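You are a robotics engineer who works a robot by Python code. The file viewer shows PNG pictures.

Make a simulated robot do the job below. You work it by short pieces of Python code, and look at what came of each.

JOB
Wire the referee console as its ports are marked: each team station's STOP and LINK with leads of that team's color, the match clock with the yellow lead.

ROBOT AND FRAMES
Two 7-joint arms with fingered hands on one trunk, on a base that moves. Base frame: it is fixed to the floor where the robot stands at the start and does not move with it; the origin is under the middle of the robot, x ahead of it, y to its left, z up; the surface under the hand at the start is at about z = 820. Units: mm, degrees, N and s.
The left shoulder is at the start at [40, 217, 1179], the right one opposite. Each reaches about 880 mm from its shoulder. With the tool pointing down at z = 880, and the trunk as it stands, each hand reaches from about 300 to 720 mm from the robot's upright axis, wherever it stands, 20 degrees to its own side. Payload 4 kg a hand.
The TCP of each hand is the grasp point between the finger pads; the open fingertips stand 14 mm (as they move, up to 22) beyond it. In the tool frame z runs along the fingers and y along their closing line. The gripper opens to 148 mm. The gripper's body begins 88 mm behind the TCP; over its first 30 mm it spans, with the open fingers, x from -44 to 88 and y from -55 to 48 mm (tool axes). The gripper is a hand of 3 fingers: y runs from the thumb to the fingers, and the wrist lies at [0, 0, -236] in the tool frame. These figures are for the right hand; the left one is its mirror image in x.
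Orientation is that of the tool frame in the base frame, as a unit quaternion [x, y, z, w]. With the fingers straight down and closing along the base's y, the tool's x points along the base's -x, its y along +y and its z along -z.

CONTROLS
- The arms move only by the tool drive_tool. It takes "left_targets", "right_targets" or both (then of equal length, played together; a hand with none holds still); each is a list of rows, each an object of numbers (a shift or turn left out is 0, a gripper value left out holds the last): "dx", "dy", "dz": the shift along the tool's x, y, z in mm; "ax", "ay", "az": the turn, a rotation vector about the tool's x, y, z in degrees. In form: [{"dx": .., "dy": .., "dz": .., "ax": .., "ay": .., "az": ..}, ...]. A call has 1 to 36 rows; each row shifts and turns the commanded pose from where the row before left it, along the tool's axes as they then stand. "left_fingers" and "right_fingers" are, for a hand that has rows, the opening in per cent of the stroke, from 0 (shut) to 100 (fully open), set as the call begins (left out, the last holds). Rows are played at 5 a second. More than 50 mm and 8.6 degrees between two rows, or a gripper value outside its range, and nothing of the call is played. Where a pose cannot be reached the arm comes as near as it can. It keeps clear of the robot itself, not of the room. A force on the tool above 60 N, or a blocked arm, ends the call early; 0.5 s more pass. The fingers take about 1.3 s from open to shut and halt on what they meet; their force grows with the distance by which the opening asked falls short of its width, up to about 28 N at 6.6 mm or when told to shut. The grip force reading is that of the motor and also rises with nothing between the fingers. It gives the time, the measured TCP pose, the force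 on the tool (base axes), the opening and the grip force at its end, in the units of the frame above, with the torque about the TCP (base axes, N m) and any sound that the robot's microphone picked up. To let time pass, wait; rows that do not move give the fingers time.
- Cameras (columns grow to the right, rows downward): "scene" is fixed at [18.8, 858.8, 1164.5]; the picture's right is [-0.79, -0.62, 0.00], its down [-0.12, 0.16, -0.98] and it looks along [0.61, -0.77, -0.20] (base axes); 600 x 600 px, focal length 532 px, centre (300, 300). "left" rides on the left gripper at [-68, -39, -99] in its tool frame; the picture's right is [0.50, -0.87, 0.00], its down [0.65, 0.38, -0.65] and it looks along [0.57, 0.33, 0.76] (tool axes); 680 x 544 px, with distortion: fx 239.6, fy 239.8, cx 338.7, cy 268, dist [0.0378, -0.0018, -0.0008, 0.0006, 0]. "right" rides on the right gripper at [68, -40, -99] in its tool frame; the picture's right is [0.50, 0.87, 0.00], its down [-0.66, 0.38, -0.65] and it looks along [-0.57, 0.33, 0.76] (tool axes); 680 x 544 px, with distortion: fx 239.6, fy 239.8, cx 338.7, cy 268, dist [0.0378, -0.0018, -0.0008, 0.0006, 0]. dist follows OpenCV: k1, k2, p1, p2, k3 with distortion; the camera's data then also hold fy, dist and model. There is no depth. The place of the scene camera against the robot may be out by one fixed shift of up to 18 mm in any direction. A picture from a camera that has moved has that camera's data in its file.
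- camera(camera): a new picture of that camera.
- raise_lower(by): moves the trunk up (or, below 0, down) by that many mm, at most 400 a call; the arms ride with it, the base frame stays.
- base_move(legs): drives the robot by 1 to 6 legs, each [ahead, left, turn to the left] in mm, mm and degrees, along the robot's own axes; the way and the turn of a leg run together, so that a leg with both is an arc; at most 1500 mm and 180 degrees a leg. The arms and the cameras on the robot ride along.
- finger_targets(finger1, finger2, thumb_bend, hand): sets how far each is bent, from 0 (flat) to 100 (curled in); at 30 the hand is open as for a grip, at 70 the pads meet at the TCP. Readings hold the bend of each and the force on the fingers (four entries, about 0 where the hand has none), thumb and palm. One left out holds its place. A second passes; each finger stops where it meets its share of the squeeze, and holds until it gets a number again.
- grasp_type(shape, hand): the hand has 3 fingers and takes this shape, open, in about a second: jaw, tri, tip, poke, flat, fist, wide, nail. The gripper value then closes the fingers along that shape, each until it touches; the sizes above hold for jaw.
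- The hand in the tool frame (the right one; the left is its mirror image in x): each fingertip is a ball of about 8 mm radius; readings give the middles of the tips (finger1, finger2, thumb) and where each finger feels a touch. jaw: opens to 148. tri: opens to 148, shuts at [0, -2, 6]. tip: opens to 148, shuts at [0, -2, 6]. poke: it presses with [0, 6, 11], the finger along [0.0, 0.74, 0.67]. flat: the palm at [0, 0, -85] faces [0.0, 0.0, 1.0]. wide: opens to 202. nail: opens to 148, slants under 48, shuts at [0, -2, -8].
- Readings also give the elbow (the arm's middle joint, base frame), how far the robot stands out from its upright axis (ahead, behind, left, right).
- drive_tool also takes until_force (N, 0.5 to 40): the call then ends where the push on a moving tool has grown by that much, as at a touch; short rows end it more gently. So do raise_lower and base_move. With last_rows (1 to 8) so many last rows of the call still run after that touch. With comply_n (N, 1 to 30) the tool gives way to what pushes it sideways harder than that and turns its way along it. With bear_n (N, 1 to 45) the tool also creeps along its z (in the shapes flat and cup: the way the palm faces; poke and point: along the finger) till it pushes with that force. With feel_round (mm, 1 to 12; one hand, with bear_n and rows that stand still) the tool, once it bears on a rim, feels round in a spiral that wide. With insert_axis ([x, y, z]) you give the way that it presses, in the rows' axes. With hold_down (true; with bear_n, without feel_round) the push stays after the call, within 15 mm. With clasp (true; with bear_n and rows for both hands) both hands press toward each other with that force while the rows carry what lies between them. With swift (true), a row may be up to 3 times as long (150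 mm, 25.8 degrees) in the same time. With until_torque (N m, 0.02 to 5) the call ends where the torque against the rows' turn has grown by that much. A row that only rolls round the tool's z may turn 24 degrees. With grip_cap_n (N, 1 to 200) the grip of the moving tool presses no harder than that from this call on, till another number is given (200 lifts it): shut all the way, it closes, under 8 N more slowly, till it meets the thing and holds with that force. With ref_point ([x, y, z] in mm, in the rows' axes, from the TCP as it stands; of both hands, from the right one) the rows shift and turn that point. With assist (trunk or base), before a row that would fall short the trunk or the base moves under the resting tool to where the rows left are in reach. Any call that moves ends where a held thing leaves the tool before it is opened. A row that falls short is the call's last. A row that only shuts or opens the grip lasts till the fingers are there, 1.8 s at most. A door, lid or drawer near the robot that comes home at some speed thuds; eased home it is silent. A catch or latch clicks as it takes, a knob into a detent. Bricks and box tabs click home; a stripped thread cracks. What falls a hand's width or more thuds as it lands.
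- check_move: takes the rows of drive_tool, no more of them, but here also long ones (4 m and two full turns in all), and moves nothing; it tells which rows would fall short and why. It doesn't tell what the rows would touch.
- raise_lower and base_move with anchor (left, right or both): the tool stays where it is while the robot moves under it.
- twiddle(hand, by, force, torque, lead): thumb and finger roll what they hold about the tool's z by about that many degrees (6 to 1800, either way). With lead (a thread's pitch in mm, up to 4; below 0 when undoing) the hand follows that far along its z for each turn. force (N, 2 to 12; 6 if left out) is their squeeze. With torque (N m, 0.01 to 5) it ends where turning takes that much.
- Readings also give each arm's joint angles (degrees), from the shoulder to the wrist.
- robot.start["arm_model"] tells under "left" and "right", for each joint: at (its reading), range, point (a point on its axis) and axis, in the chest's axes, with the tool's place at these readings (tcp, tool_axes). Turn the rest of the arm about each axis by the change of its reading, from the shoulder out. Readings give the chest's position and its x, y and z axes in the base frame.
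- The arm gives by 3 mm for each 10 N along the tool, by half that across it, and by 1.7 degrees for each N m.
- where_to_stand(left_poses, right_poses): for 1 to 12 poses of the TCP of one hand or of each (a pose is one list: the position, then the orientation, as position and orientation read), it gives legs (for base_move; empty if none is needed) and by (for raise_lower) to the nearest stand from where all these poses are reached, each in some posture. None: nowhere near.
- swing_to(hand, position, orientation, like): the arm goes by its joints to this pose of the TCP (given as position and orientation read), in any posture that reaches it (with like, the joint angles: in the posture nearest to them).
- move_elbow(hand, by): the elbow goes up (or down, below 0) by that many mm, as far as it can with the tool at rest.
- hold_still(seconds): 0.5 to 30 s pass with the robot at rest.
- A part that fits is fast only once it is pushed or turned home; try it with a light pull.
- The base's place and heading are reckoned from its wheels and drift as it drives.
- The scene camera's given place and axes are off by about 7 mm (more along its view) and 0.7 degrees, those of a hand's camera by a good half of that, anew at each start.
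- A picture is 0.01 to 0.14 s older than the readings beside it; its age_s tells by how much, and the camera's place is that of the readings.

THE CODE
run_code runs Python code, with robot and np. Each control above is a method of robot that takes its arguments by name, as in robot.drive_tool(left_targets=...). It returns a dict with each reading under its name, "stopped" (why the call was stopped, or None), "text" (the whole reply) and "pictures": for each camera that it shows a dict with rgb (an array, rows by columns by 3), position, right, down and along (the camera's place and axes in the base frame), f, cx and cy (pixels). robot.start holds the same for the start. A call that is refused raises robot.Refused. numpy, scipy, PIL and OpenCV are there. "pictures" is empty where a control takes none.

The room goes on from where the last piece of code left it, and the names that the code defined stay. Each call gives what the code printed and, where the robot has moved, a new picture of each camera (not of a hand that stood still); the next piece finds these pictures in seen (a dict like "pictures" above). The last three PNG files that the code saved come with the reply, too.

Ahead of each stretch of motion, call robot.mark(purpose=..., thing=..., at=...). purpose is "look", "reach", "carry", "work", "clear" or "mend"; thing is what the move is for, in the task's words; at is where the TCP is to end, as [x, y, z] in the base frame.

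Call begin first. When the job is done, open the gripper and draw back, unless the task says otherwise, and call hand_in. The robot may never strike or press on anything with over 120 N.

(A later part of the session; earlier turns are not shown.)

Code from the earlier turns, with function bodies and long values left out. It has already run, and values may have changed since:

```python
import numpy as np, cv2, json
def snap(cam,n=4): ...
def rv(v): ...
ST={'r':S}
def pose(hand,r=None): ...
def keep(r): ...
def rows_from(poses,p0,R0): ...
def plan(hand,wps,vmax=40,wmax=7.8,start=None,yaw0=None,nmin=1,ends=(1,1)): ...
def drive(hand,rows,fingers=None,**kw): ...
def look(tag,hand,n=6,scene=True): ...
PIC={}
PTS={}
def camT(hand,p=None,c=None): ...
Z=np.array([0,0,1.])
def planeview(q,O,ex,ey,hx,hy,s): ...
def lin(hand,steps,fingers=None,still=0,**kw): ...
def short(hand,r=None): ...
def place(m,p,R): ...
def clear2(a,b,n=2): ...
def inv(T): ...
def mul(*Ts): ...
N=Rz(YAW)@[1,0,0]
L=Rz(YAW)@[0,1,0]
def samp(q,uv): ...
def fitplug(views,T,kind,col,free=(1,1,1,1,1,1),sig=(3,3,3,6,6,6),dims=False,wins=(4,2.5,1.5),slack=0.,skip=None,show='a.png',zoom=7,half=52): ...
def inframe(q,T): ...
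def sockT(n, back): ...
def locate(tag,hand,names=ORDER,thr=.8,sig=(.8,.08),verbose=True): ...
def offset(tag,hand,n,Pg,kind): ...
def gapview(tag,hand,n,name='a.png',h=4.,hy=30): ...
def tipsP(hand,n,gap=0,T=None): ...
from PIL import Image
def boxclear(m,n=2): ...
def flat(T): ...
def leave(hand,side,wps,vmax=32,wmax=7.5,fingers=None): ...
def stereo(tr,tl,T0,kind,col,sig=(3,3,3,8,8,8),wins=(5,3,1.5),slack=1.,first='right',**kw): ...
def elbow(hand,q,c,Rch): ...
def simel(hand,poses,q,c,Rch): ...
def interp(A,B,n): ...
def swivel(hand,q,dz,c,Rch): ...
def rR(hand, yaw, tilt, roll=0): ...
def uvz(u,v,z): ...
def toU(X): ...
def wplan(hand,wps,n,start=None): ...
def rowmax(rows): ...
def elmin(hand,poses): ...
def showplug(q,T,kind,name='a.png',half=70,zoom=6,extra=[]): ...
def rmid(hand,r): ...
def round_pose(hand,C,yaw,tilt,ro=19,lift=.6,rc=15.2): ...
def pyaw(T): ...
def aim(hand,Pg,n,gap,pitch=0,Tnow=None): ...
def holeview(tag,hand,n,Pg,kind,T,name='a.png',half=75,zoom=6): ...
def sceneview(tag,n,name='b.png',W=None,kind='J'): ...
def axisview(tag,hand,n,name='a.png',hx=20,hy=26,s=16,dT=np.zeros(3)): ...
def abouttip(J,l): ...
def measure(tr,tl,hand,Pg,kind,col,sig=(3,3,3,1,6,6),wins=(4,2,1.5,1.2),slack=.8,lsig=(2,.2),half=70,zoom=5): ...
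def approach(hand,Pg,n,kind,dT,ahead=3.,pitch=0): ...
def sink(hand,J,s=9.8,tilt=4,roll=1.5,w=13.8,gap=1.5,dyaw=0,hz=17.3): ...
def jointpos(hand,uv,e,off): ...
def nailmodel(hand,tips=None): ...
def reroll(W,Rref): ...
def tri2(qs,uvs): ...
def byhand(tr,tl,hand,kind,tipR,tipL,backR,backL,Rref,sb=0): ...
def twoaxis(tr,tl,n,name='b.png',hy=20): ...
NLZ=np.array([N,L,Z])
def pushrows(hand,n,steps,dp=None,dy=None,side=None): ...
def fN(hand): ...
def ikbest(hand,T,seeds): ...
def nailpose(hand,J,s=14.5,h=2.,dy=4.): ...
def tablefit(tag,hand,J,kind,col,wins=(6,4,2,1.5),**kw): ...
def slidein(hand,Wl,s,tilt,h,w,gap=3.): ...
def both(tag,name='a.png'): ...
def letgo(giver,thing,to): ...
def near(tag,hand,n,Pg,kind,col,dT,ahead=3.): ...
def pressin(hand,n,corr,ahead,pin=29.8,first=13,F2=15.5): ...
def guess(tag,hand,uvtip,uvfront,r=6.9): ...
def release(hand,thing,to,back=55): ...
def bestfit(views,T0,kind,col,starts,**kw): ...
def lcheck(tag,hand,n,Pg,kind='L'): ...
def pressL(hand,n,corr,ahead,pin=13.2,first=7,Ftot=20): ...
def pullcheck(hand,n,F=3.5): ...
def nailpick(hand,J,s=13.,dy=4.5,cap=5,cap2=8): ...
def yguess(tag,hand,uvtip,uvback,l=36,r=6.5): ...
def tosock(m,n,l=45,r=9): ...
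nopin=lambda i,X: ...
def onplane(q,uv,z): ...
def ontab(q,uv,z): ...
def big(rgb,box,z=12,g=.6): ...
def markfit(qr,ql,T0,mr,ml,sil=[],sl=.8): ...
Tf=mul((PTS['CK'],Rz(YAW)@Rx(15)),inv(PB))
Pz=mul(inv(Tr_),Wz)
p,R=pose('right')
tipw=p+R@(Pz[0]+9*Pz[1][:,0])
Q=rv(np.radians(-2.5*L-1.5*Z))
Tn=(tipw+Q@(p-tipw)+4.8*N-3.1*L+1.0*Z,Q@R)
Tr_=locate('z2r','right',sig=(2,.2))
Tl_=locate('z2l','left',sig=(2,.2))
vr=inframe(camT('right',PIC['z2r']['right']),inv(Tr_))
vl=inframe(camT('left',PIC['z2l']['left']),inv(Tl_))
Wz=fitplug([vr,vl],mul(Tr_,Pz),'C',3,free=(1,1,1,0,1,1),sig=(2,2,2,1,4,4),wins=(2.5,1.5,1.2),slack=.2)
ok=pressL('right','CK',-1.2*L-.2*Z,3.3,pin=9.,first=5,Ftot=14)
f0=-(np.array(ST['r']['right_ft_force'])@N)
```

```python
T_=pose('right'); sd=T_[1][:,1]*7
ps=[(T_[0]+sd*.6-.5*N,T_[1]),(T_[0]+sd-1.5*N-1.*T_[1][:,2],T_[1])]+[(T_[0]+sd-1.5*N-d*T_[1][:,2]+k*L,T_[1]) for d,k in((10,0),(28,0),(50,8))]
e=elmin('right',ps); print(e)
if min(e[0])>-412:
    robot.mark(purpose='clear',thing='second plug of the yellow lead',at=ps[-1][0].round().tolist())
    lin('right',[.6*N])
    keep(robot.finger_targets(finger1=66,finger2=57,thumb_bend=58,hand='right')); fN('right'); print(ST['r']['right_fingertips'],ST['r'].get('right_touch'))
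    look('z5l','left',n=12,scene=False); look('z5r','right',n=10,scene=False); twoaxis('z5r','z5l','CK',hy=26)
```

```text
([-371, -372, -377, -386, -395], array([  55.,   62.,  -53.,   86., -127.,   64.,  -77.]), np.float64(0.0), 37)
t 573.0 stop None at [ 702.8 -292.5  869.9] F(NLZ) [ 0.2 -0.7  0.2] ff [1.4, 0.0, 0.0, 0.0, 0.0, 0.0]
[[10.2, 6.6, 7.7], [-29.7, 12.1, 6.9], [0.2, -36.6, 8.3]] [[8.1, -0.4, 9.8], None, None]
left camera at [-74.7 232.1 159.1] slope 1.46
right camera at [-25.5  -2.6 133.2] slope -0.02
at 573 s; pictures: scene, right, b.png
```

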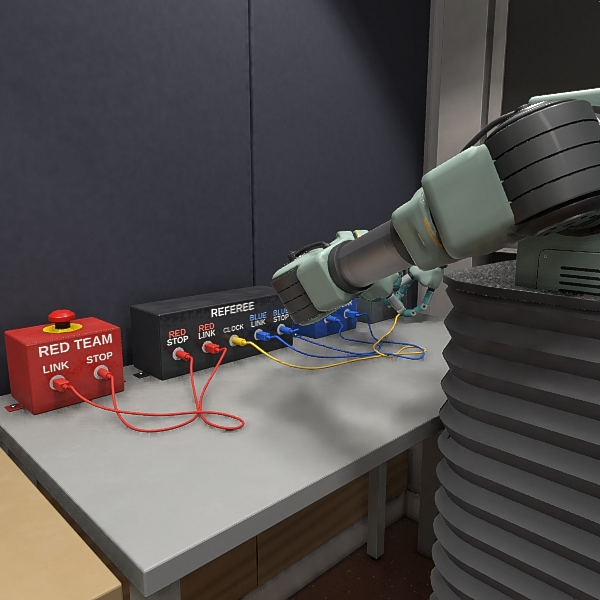

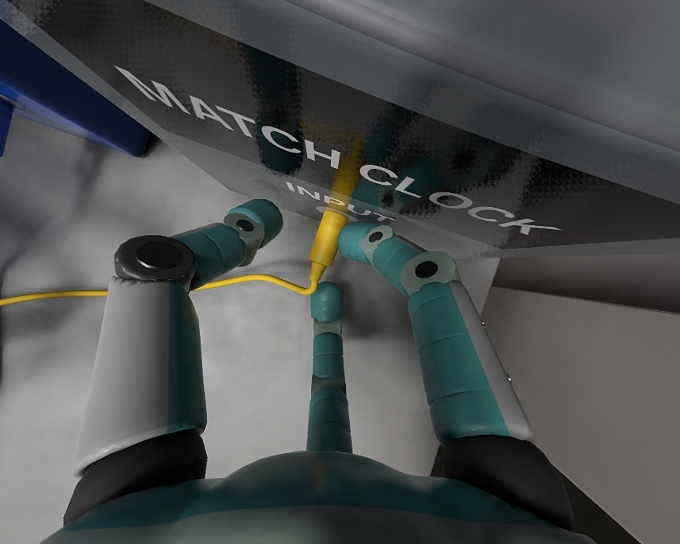

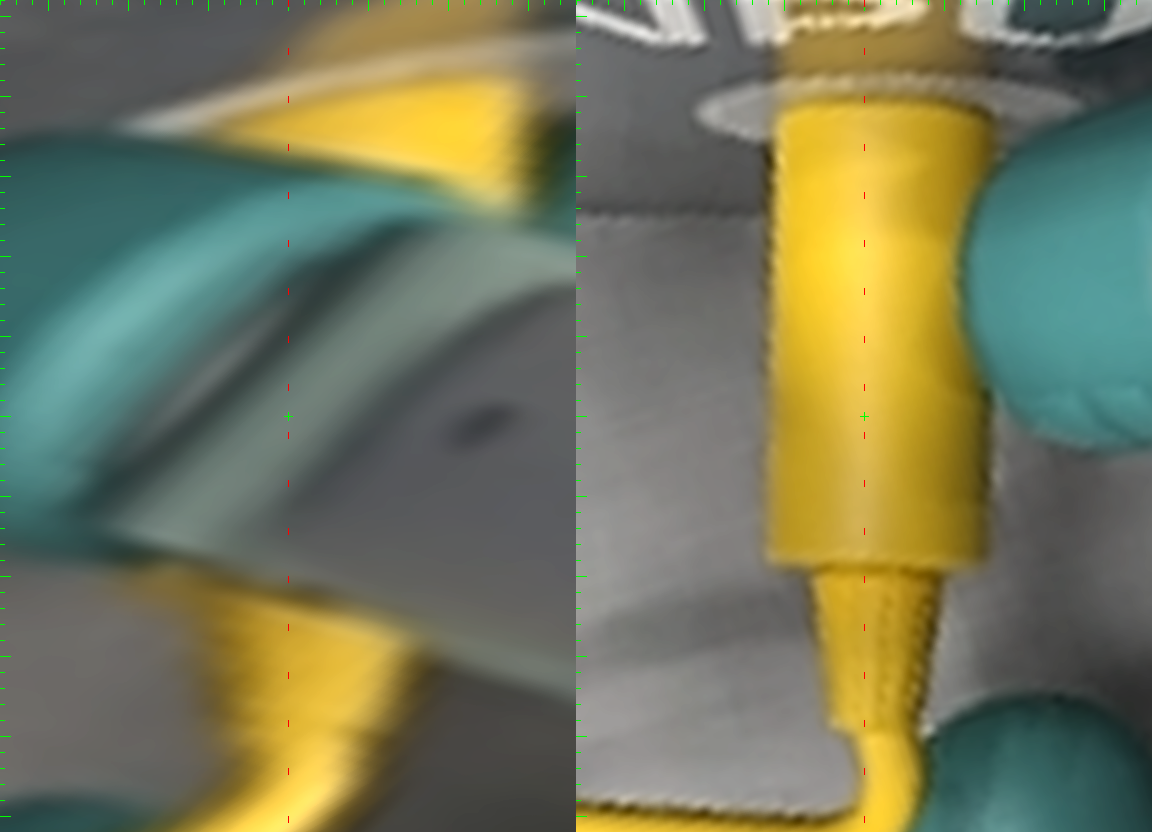

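```python
T_=pose('right'); sd=T_[1][:,1]*7
ps=[(T_[0]+sd*.6-.5*N,T_[1]),(T_[0]+sd-1.5*N-1.*T_[1][:,2],T_[1])]+[(T_[0]+sd-1.5*N-d*T_[1][:,2]+k*L,T_[1]) for d,k in((10,0),(28,0),(50,8),(66,26))]
TRe=(uvz(610,-130,985),-6,22,15); TLe=(uvz(600,330,985),-8,20,-15)
pr2,_=plan('right',[(uvz(640,-225,955),-10,30,16),TRe],28,7,start=ps[-1],ends=(0,1)); pl,_=plan('left',[(uvz(590,80,965),-10,20,-38),TLe],34,7,nmin=len(ps)+len(pr2))
er=elmin('right',ps+pr2); el=elmin('left',pl); tro=hm3('right',82,82,82); tlo=hm3('left',82,82,82)
n1=len(ps); pr=ps+pr2+[pr2[-1]]*(len(pl)-n1-len(pr2))
print(len(pl),len(pr),er,el[1:]); print([boxclear(place(tro,*a),1)[0] for a in pr[n1-1:]]); print([boxclear(place(tlo,*a),1)[0][0] for a in pl]); print([clear2(place(tlo,*a),place(tro,*b),1)[0][1] for a,b in zip(pl,pr)])
```

```text
15 15 ([-371, -373, -378, -387, -396, -399, -398, -395, -391, -385, -377, -368, -363], array([  74.,   53.,  -63.,  103., -131.,   96.,  -72.]), np.float64(0.0), 33) (array([  90.,   50.,  -87.,  108., -122.,   84.,  -52.]), np.float64(0.0), 25)
[(2.0, 'clk', 'f+nail'), (6.7, 'clk', 'f+nail'), (11.7, 'clk', 'f+nail'), (17.7, 'clk', 'f+nail'), (25.3, 'clk', 'f+nail'), (33.2, 'clk', 'f+nail'), (44.6, 'clk', 'f+nail'), (54.4, 'clk', 'f+nail'), (54.4, 'clk', 'f+nail'), (54.4, 'clk', 'f+nail')]
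[41.7, 45.5, 48.8, 57.2, 55.8, 56.3, 58.7, 60.9, 62.8, 64.3, 65.4, 66.1, 66.5, 66.4, 66.1]
[97.7, 128.7, 156.4, 175.4, 190.0, 196.6, 199.7, 203.4, 204.8, 207.3, 210.7, 214.9, 231.7, 263.3, 280.8]
at 573 s; pictures: none, as the robot has not moved
```

```python
TRe=(uvz(590,-110,990),-6,22,15); TLe=(uvz(590,340,990),-8,20,-15)
ps=ps[:5]+[(T_[0]+sd-1.5*N-72*T_[1][:,2]+26*L-4*N,T_[1])]
pr2,_=plan('right',[(uvz(618,-210,962),-10,30,16),TRe],26,7,start=ps[-1],ends=(0,1)); n1=len(ps); pl,_=plan('left',[(uvz(585,90,968),-10,20,-38),TLe],36,7,nmin=n1+len(pr2))
pr2,_=plan('right',[(uvz(618,-210,962),-10,30,16),TRe],26,7,start=ps[-1],ends=(0,1),nmin=len(pl)-n1); pr=ps+pr2
er=elmin('right',pr); el=elmin('left',pl); bc=[boxclear(place(tro,*a),1)[0][0] for a in pr[n1-1:]]; print(len(pl),len(pr),er,el[1:],bc)
if min(er[0])>-412 and min(bc)>5 and er[2]<1 and el[2]<1 and len(pl)==len(pr):
    robot.mark(purpose='clear',thing='second plug of the yellow lead',at=TRe[0].round().tolist())
    keep(robot.drive_tool(left_targets=rows_from(pl[:n1],*pose('left')),right_targets=rows_from(ps,*T_))); fN('right')
    if ST['r']['stopped']: print(ST['r']['stopped'])
    else:
        keep(robot.drive_tool(left_targets=rows_from(pl[n1:],*pl[n1-1]),right_targets=rows_from(pr2,*ps[-1]),left_fingers=85,right_fingers=85)); short('left'); short('right')
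```

```text
15 15 ([-371, -373, -378, -387, -396, -404, -404, -404, -402, -398, -393, -387, -378, -369, -362], array([  74.,   53.,  -62.,  109., -133.,   98.,  -67.]), np.float64(0.0), 31) (array([  91.,   52.,  -86.,  110., -122.,   85.,  -53.]), np.float64(0.0), 25) [9.7, 17.6, 25.1, 32.1, 38.9, 45.4, 51.7, 60.2, 73.5, 82.5]
t 574.9 stop None at [ 653.1 -284.5  926.2] F(NLZ) [-0.  -0.5 -0.4] ff [0.0, 0.0, 0.0, 0.1, 0.0, 0.0]
t 578.0 stop: None | p [630.7 260.7 989.6] ytr [ -7.8  19.8 -15.2] F [-0.1, -0.3, -0.4] mean None T [0.0, 0.0, -0.04]
   bend [36.0, 36.0, 37.0] ff [0.0, 0.0, 0.0, 0.0, 0.0, 0.0] grip 0.0 tips [[-61.0, 34.5, 6.4], [60.4, 34.9, 5.9], [-0.1, -71.1, 6.3]]
   + left joints allow a turn about the tool's z of [130.0, -260.0]
   + right joints allow a turn about the tool's z of [260.0, -110.0]
   + stops so far 1
t 578.0 stop: None | p [ 569.7 -189.1  990.9] ytr [-5.9 21.8 15.1] F [0.5, 0.3, 0.2] mean None T [-0.01, -0.01, 0.01]
   bend [36.0, 36.0, 37.0] ff [0.0, 0.1, 0.0, 0.1, 0.0, 0.0] grip 0.0 tips [[61.7, 35.9, 6.0], [-61.2, 34.8, 5.9], [-0.1, -71.1, 5.7]]
   + left joints allow a turn about the tool's z of [130.0, -260.0]
   + right joints allow a turn about the tool's z of [260.0, -110.0]
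   + stops so far 1
at 578 s; pictures: scene, right, left
```

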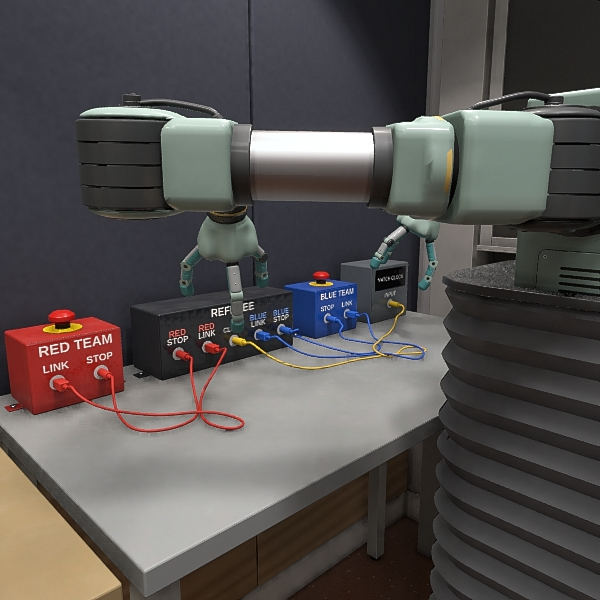

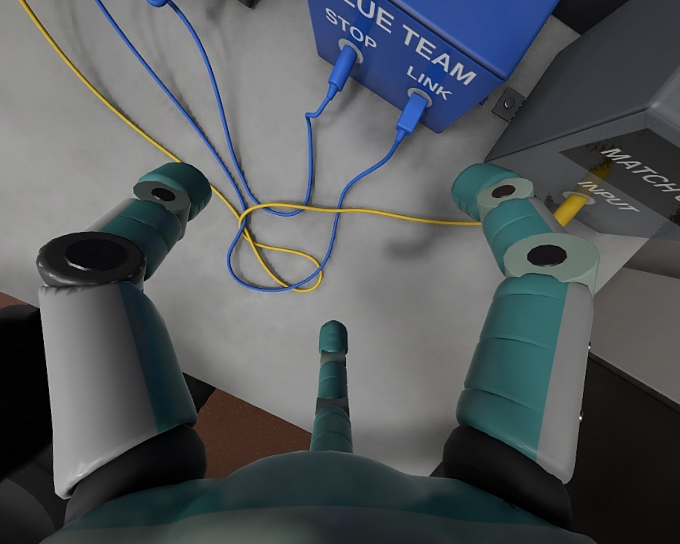

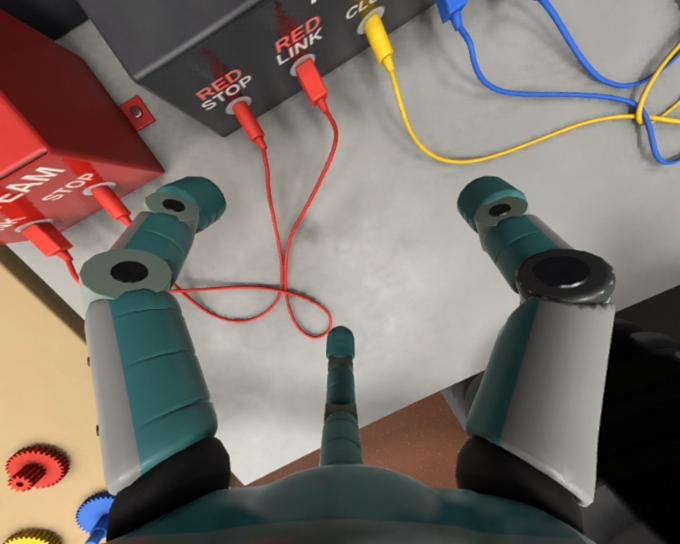

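```python
look('f1l','left',n=14,scene=False); look('f1r','right',n=14,scene=False); scf=snap('scene',14)
rows_=[]
for tag,h,names in(('f1l','left',['RL','RS','cRS','cRL','cC']),('f1r','right',['BS','BL','CK'])):
    T_=locate(tag,h,sig=(2,.2),verbose=False); q=inframe(camT(h,PIC[tag][h]),inv(T_)); ims=[]
    for n in names:
        im=planeview(q,PTS[n]-16*N,-L,-N,22,30,7); im=np.ascontiguousarray(np.clip((im/255.)**.75*255,0,255).astype(np.uint8)); cv2.putText(im,n,(4,18),0,.6,(0,255,0),2)
        for s in(0,29): cv2.line(im,(0,(14+s)*7),(24,(14+s)*7),(255,255,0),1)
        ims.append(im)
    while len(ims)<5: ims.append(np.zeros_like(ims[0]))
    rows_.append(np.hstack(ims))
Image.fromarray(np.vstack(rows_)).save('a.png')
old=PIC['h30r']['scene']['rgb']
Image.fromarray(np.vstack([cv2.resize(x[295:375,155:425],None,fx=6,fy=6,interpolation=cv2.INTER_CUBIC) for x in(scf['rgb'],old)])).save('b.png')
Image.fromarray(cv2.resize(scf['rgb'][255:445,0:450],None,fx=3.6,fy=3.6,interpolation=cv2.INTER_CUBIC)).save('c.png')
```

```text
at 578 s; pictures: a.png, b.png, c.png
```

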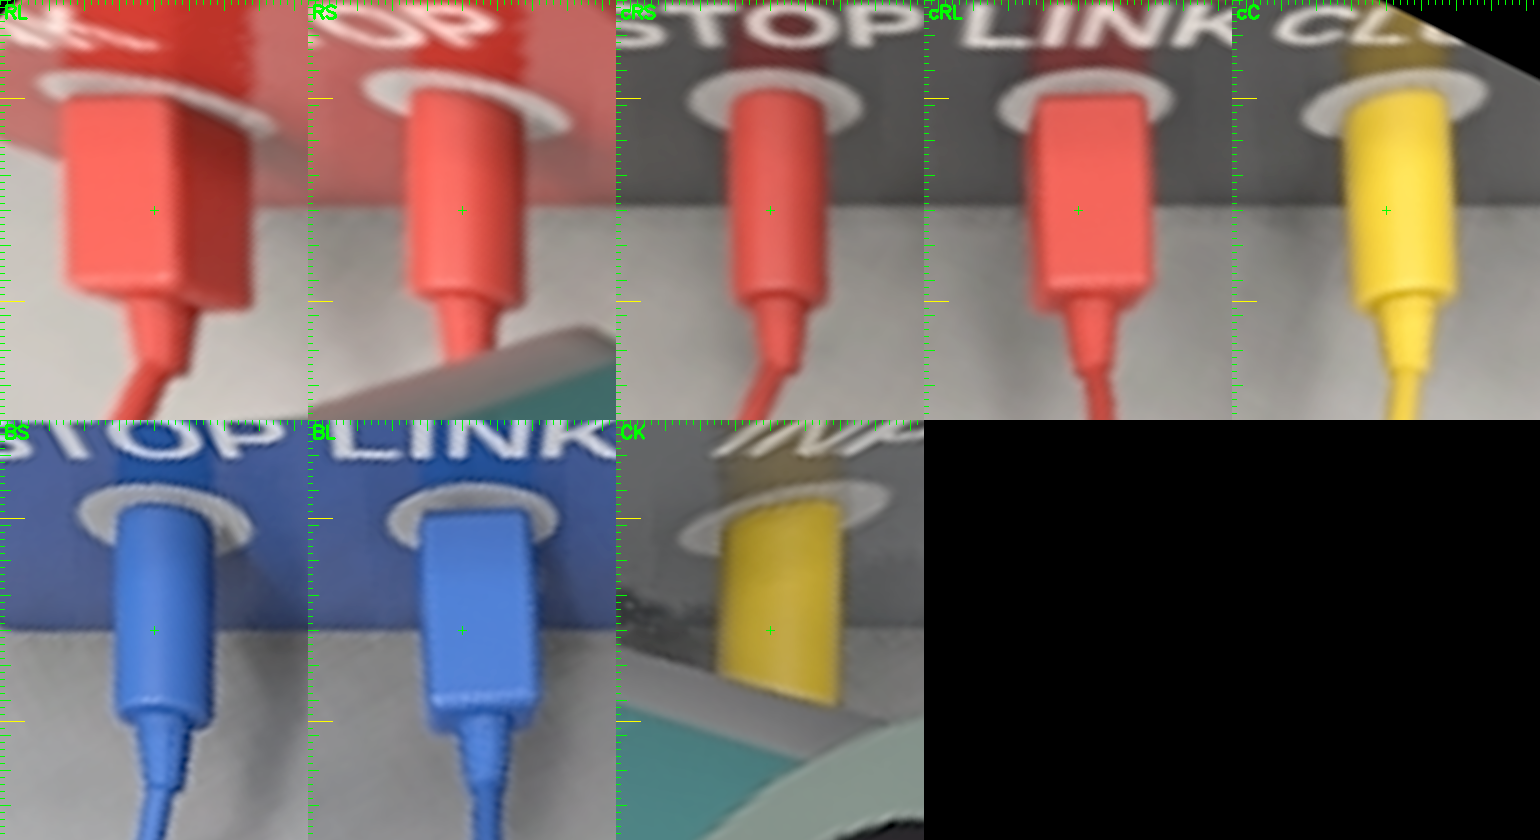

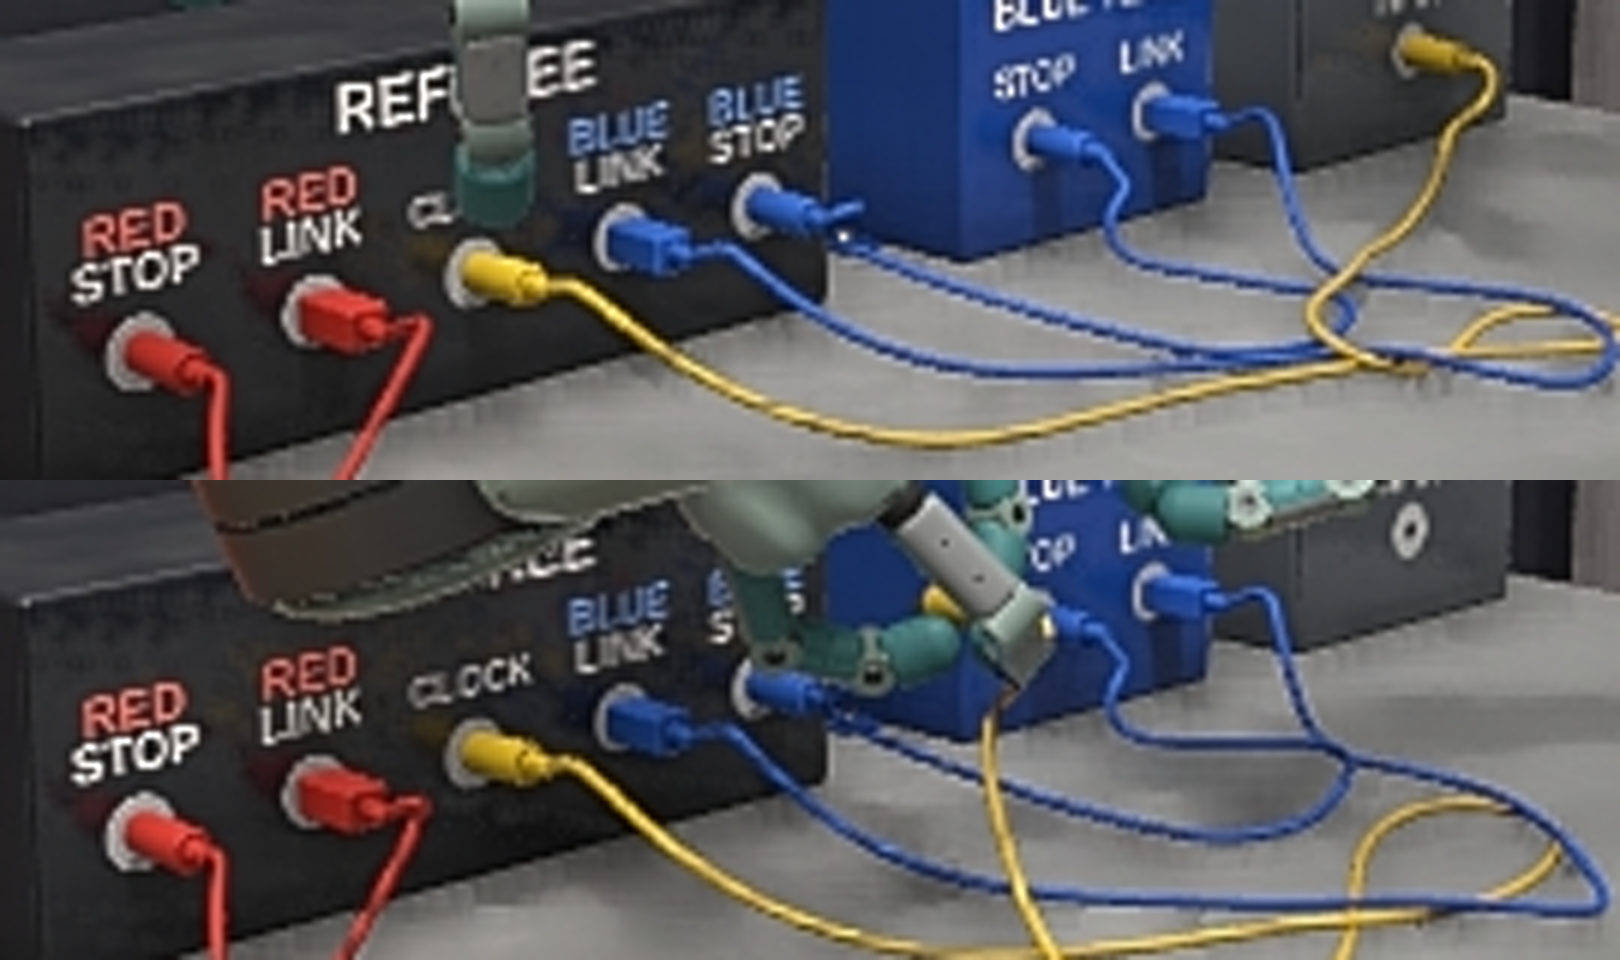

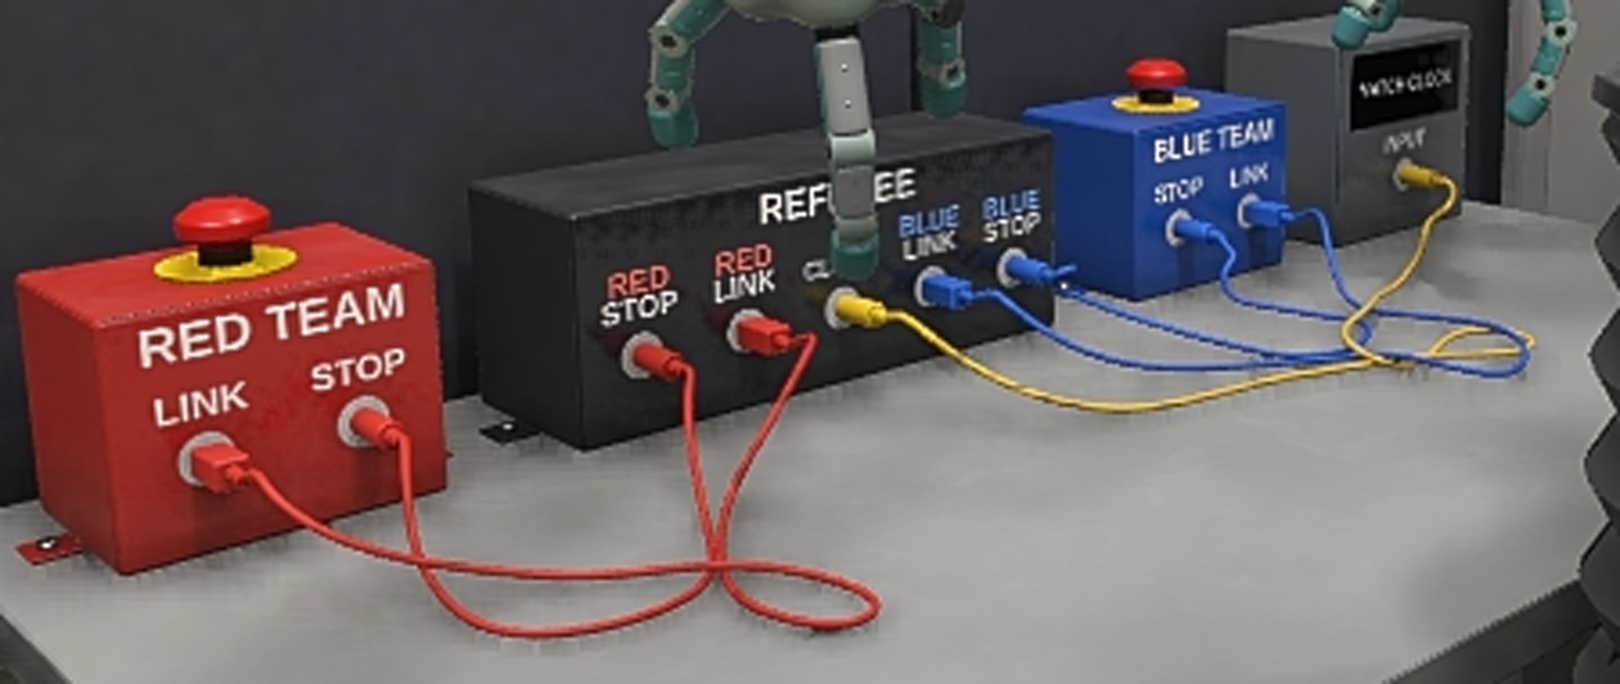

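```python
s0=robot.start['pictures']['scene']['rgb']
Image.fromarray(np.vstack([cv2.resize(x[255:425,0:450],None,fx=3.4,fy=3.4,interpolation=cv2.INTER_CUBIC) for x in(s0,scf['rgb'])])).save('a.png')
```

```text
at 578 s; pictures: a.png
```

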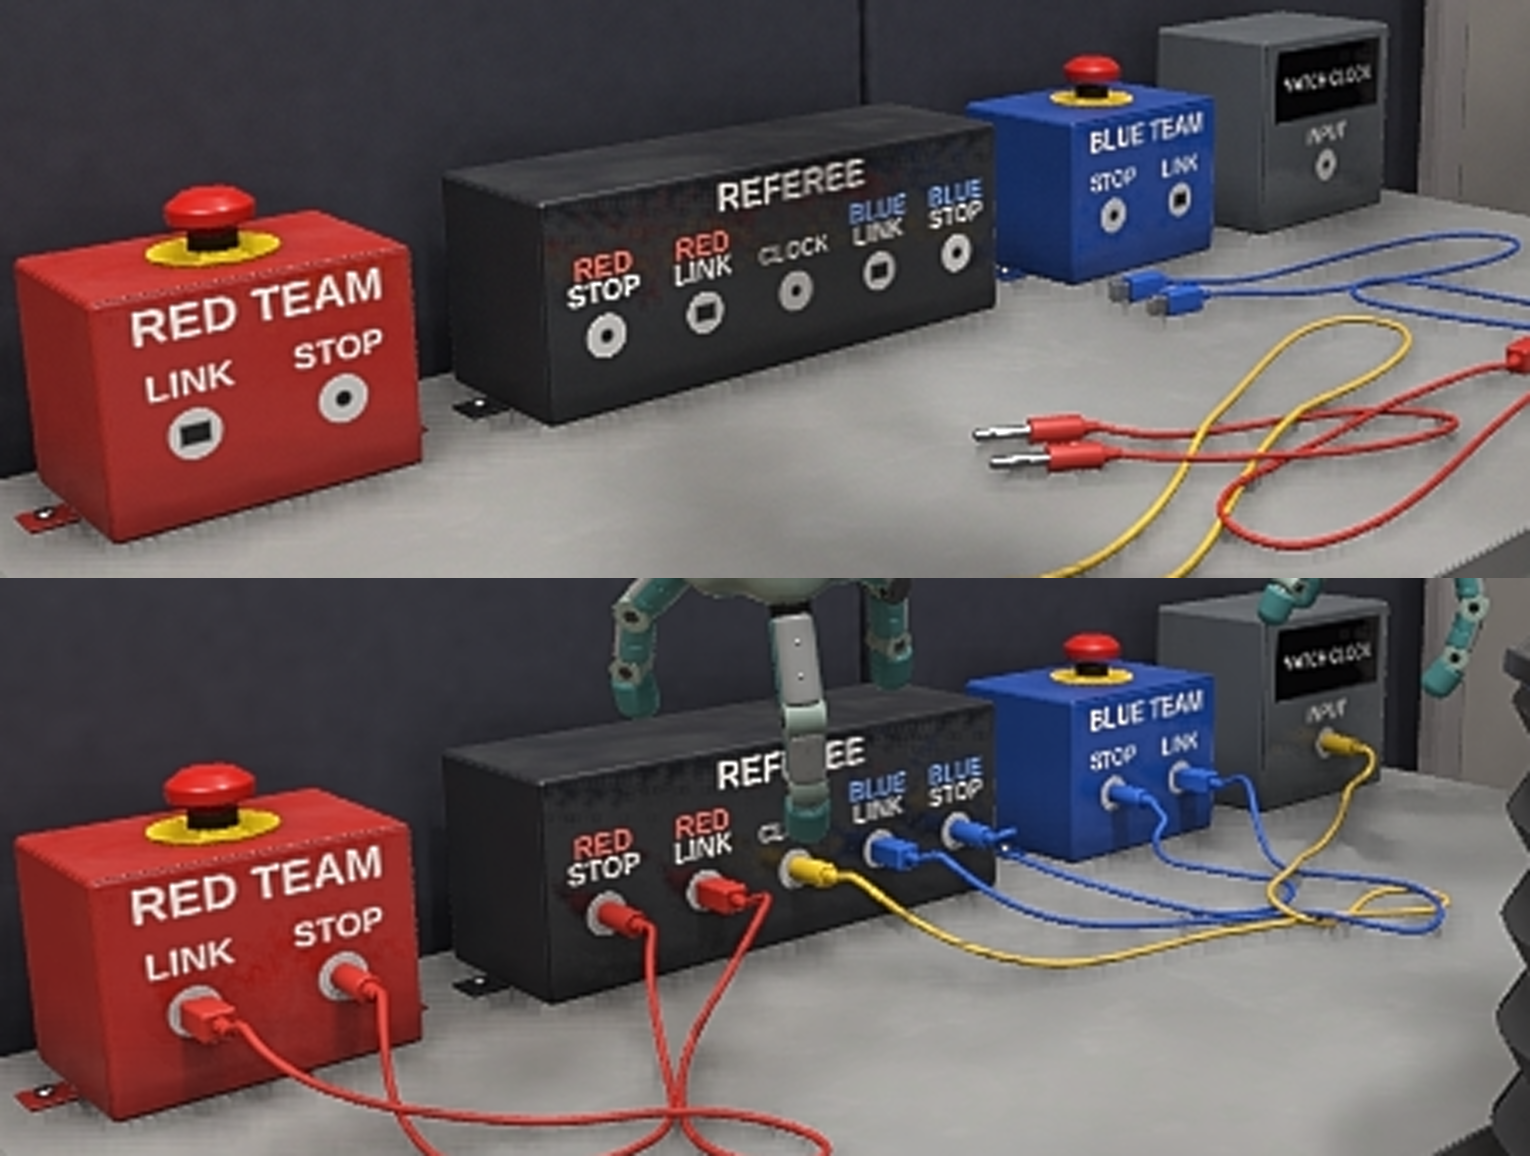

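Request:
hand_in()

```text
Handed in.
```

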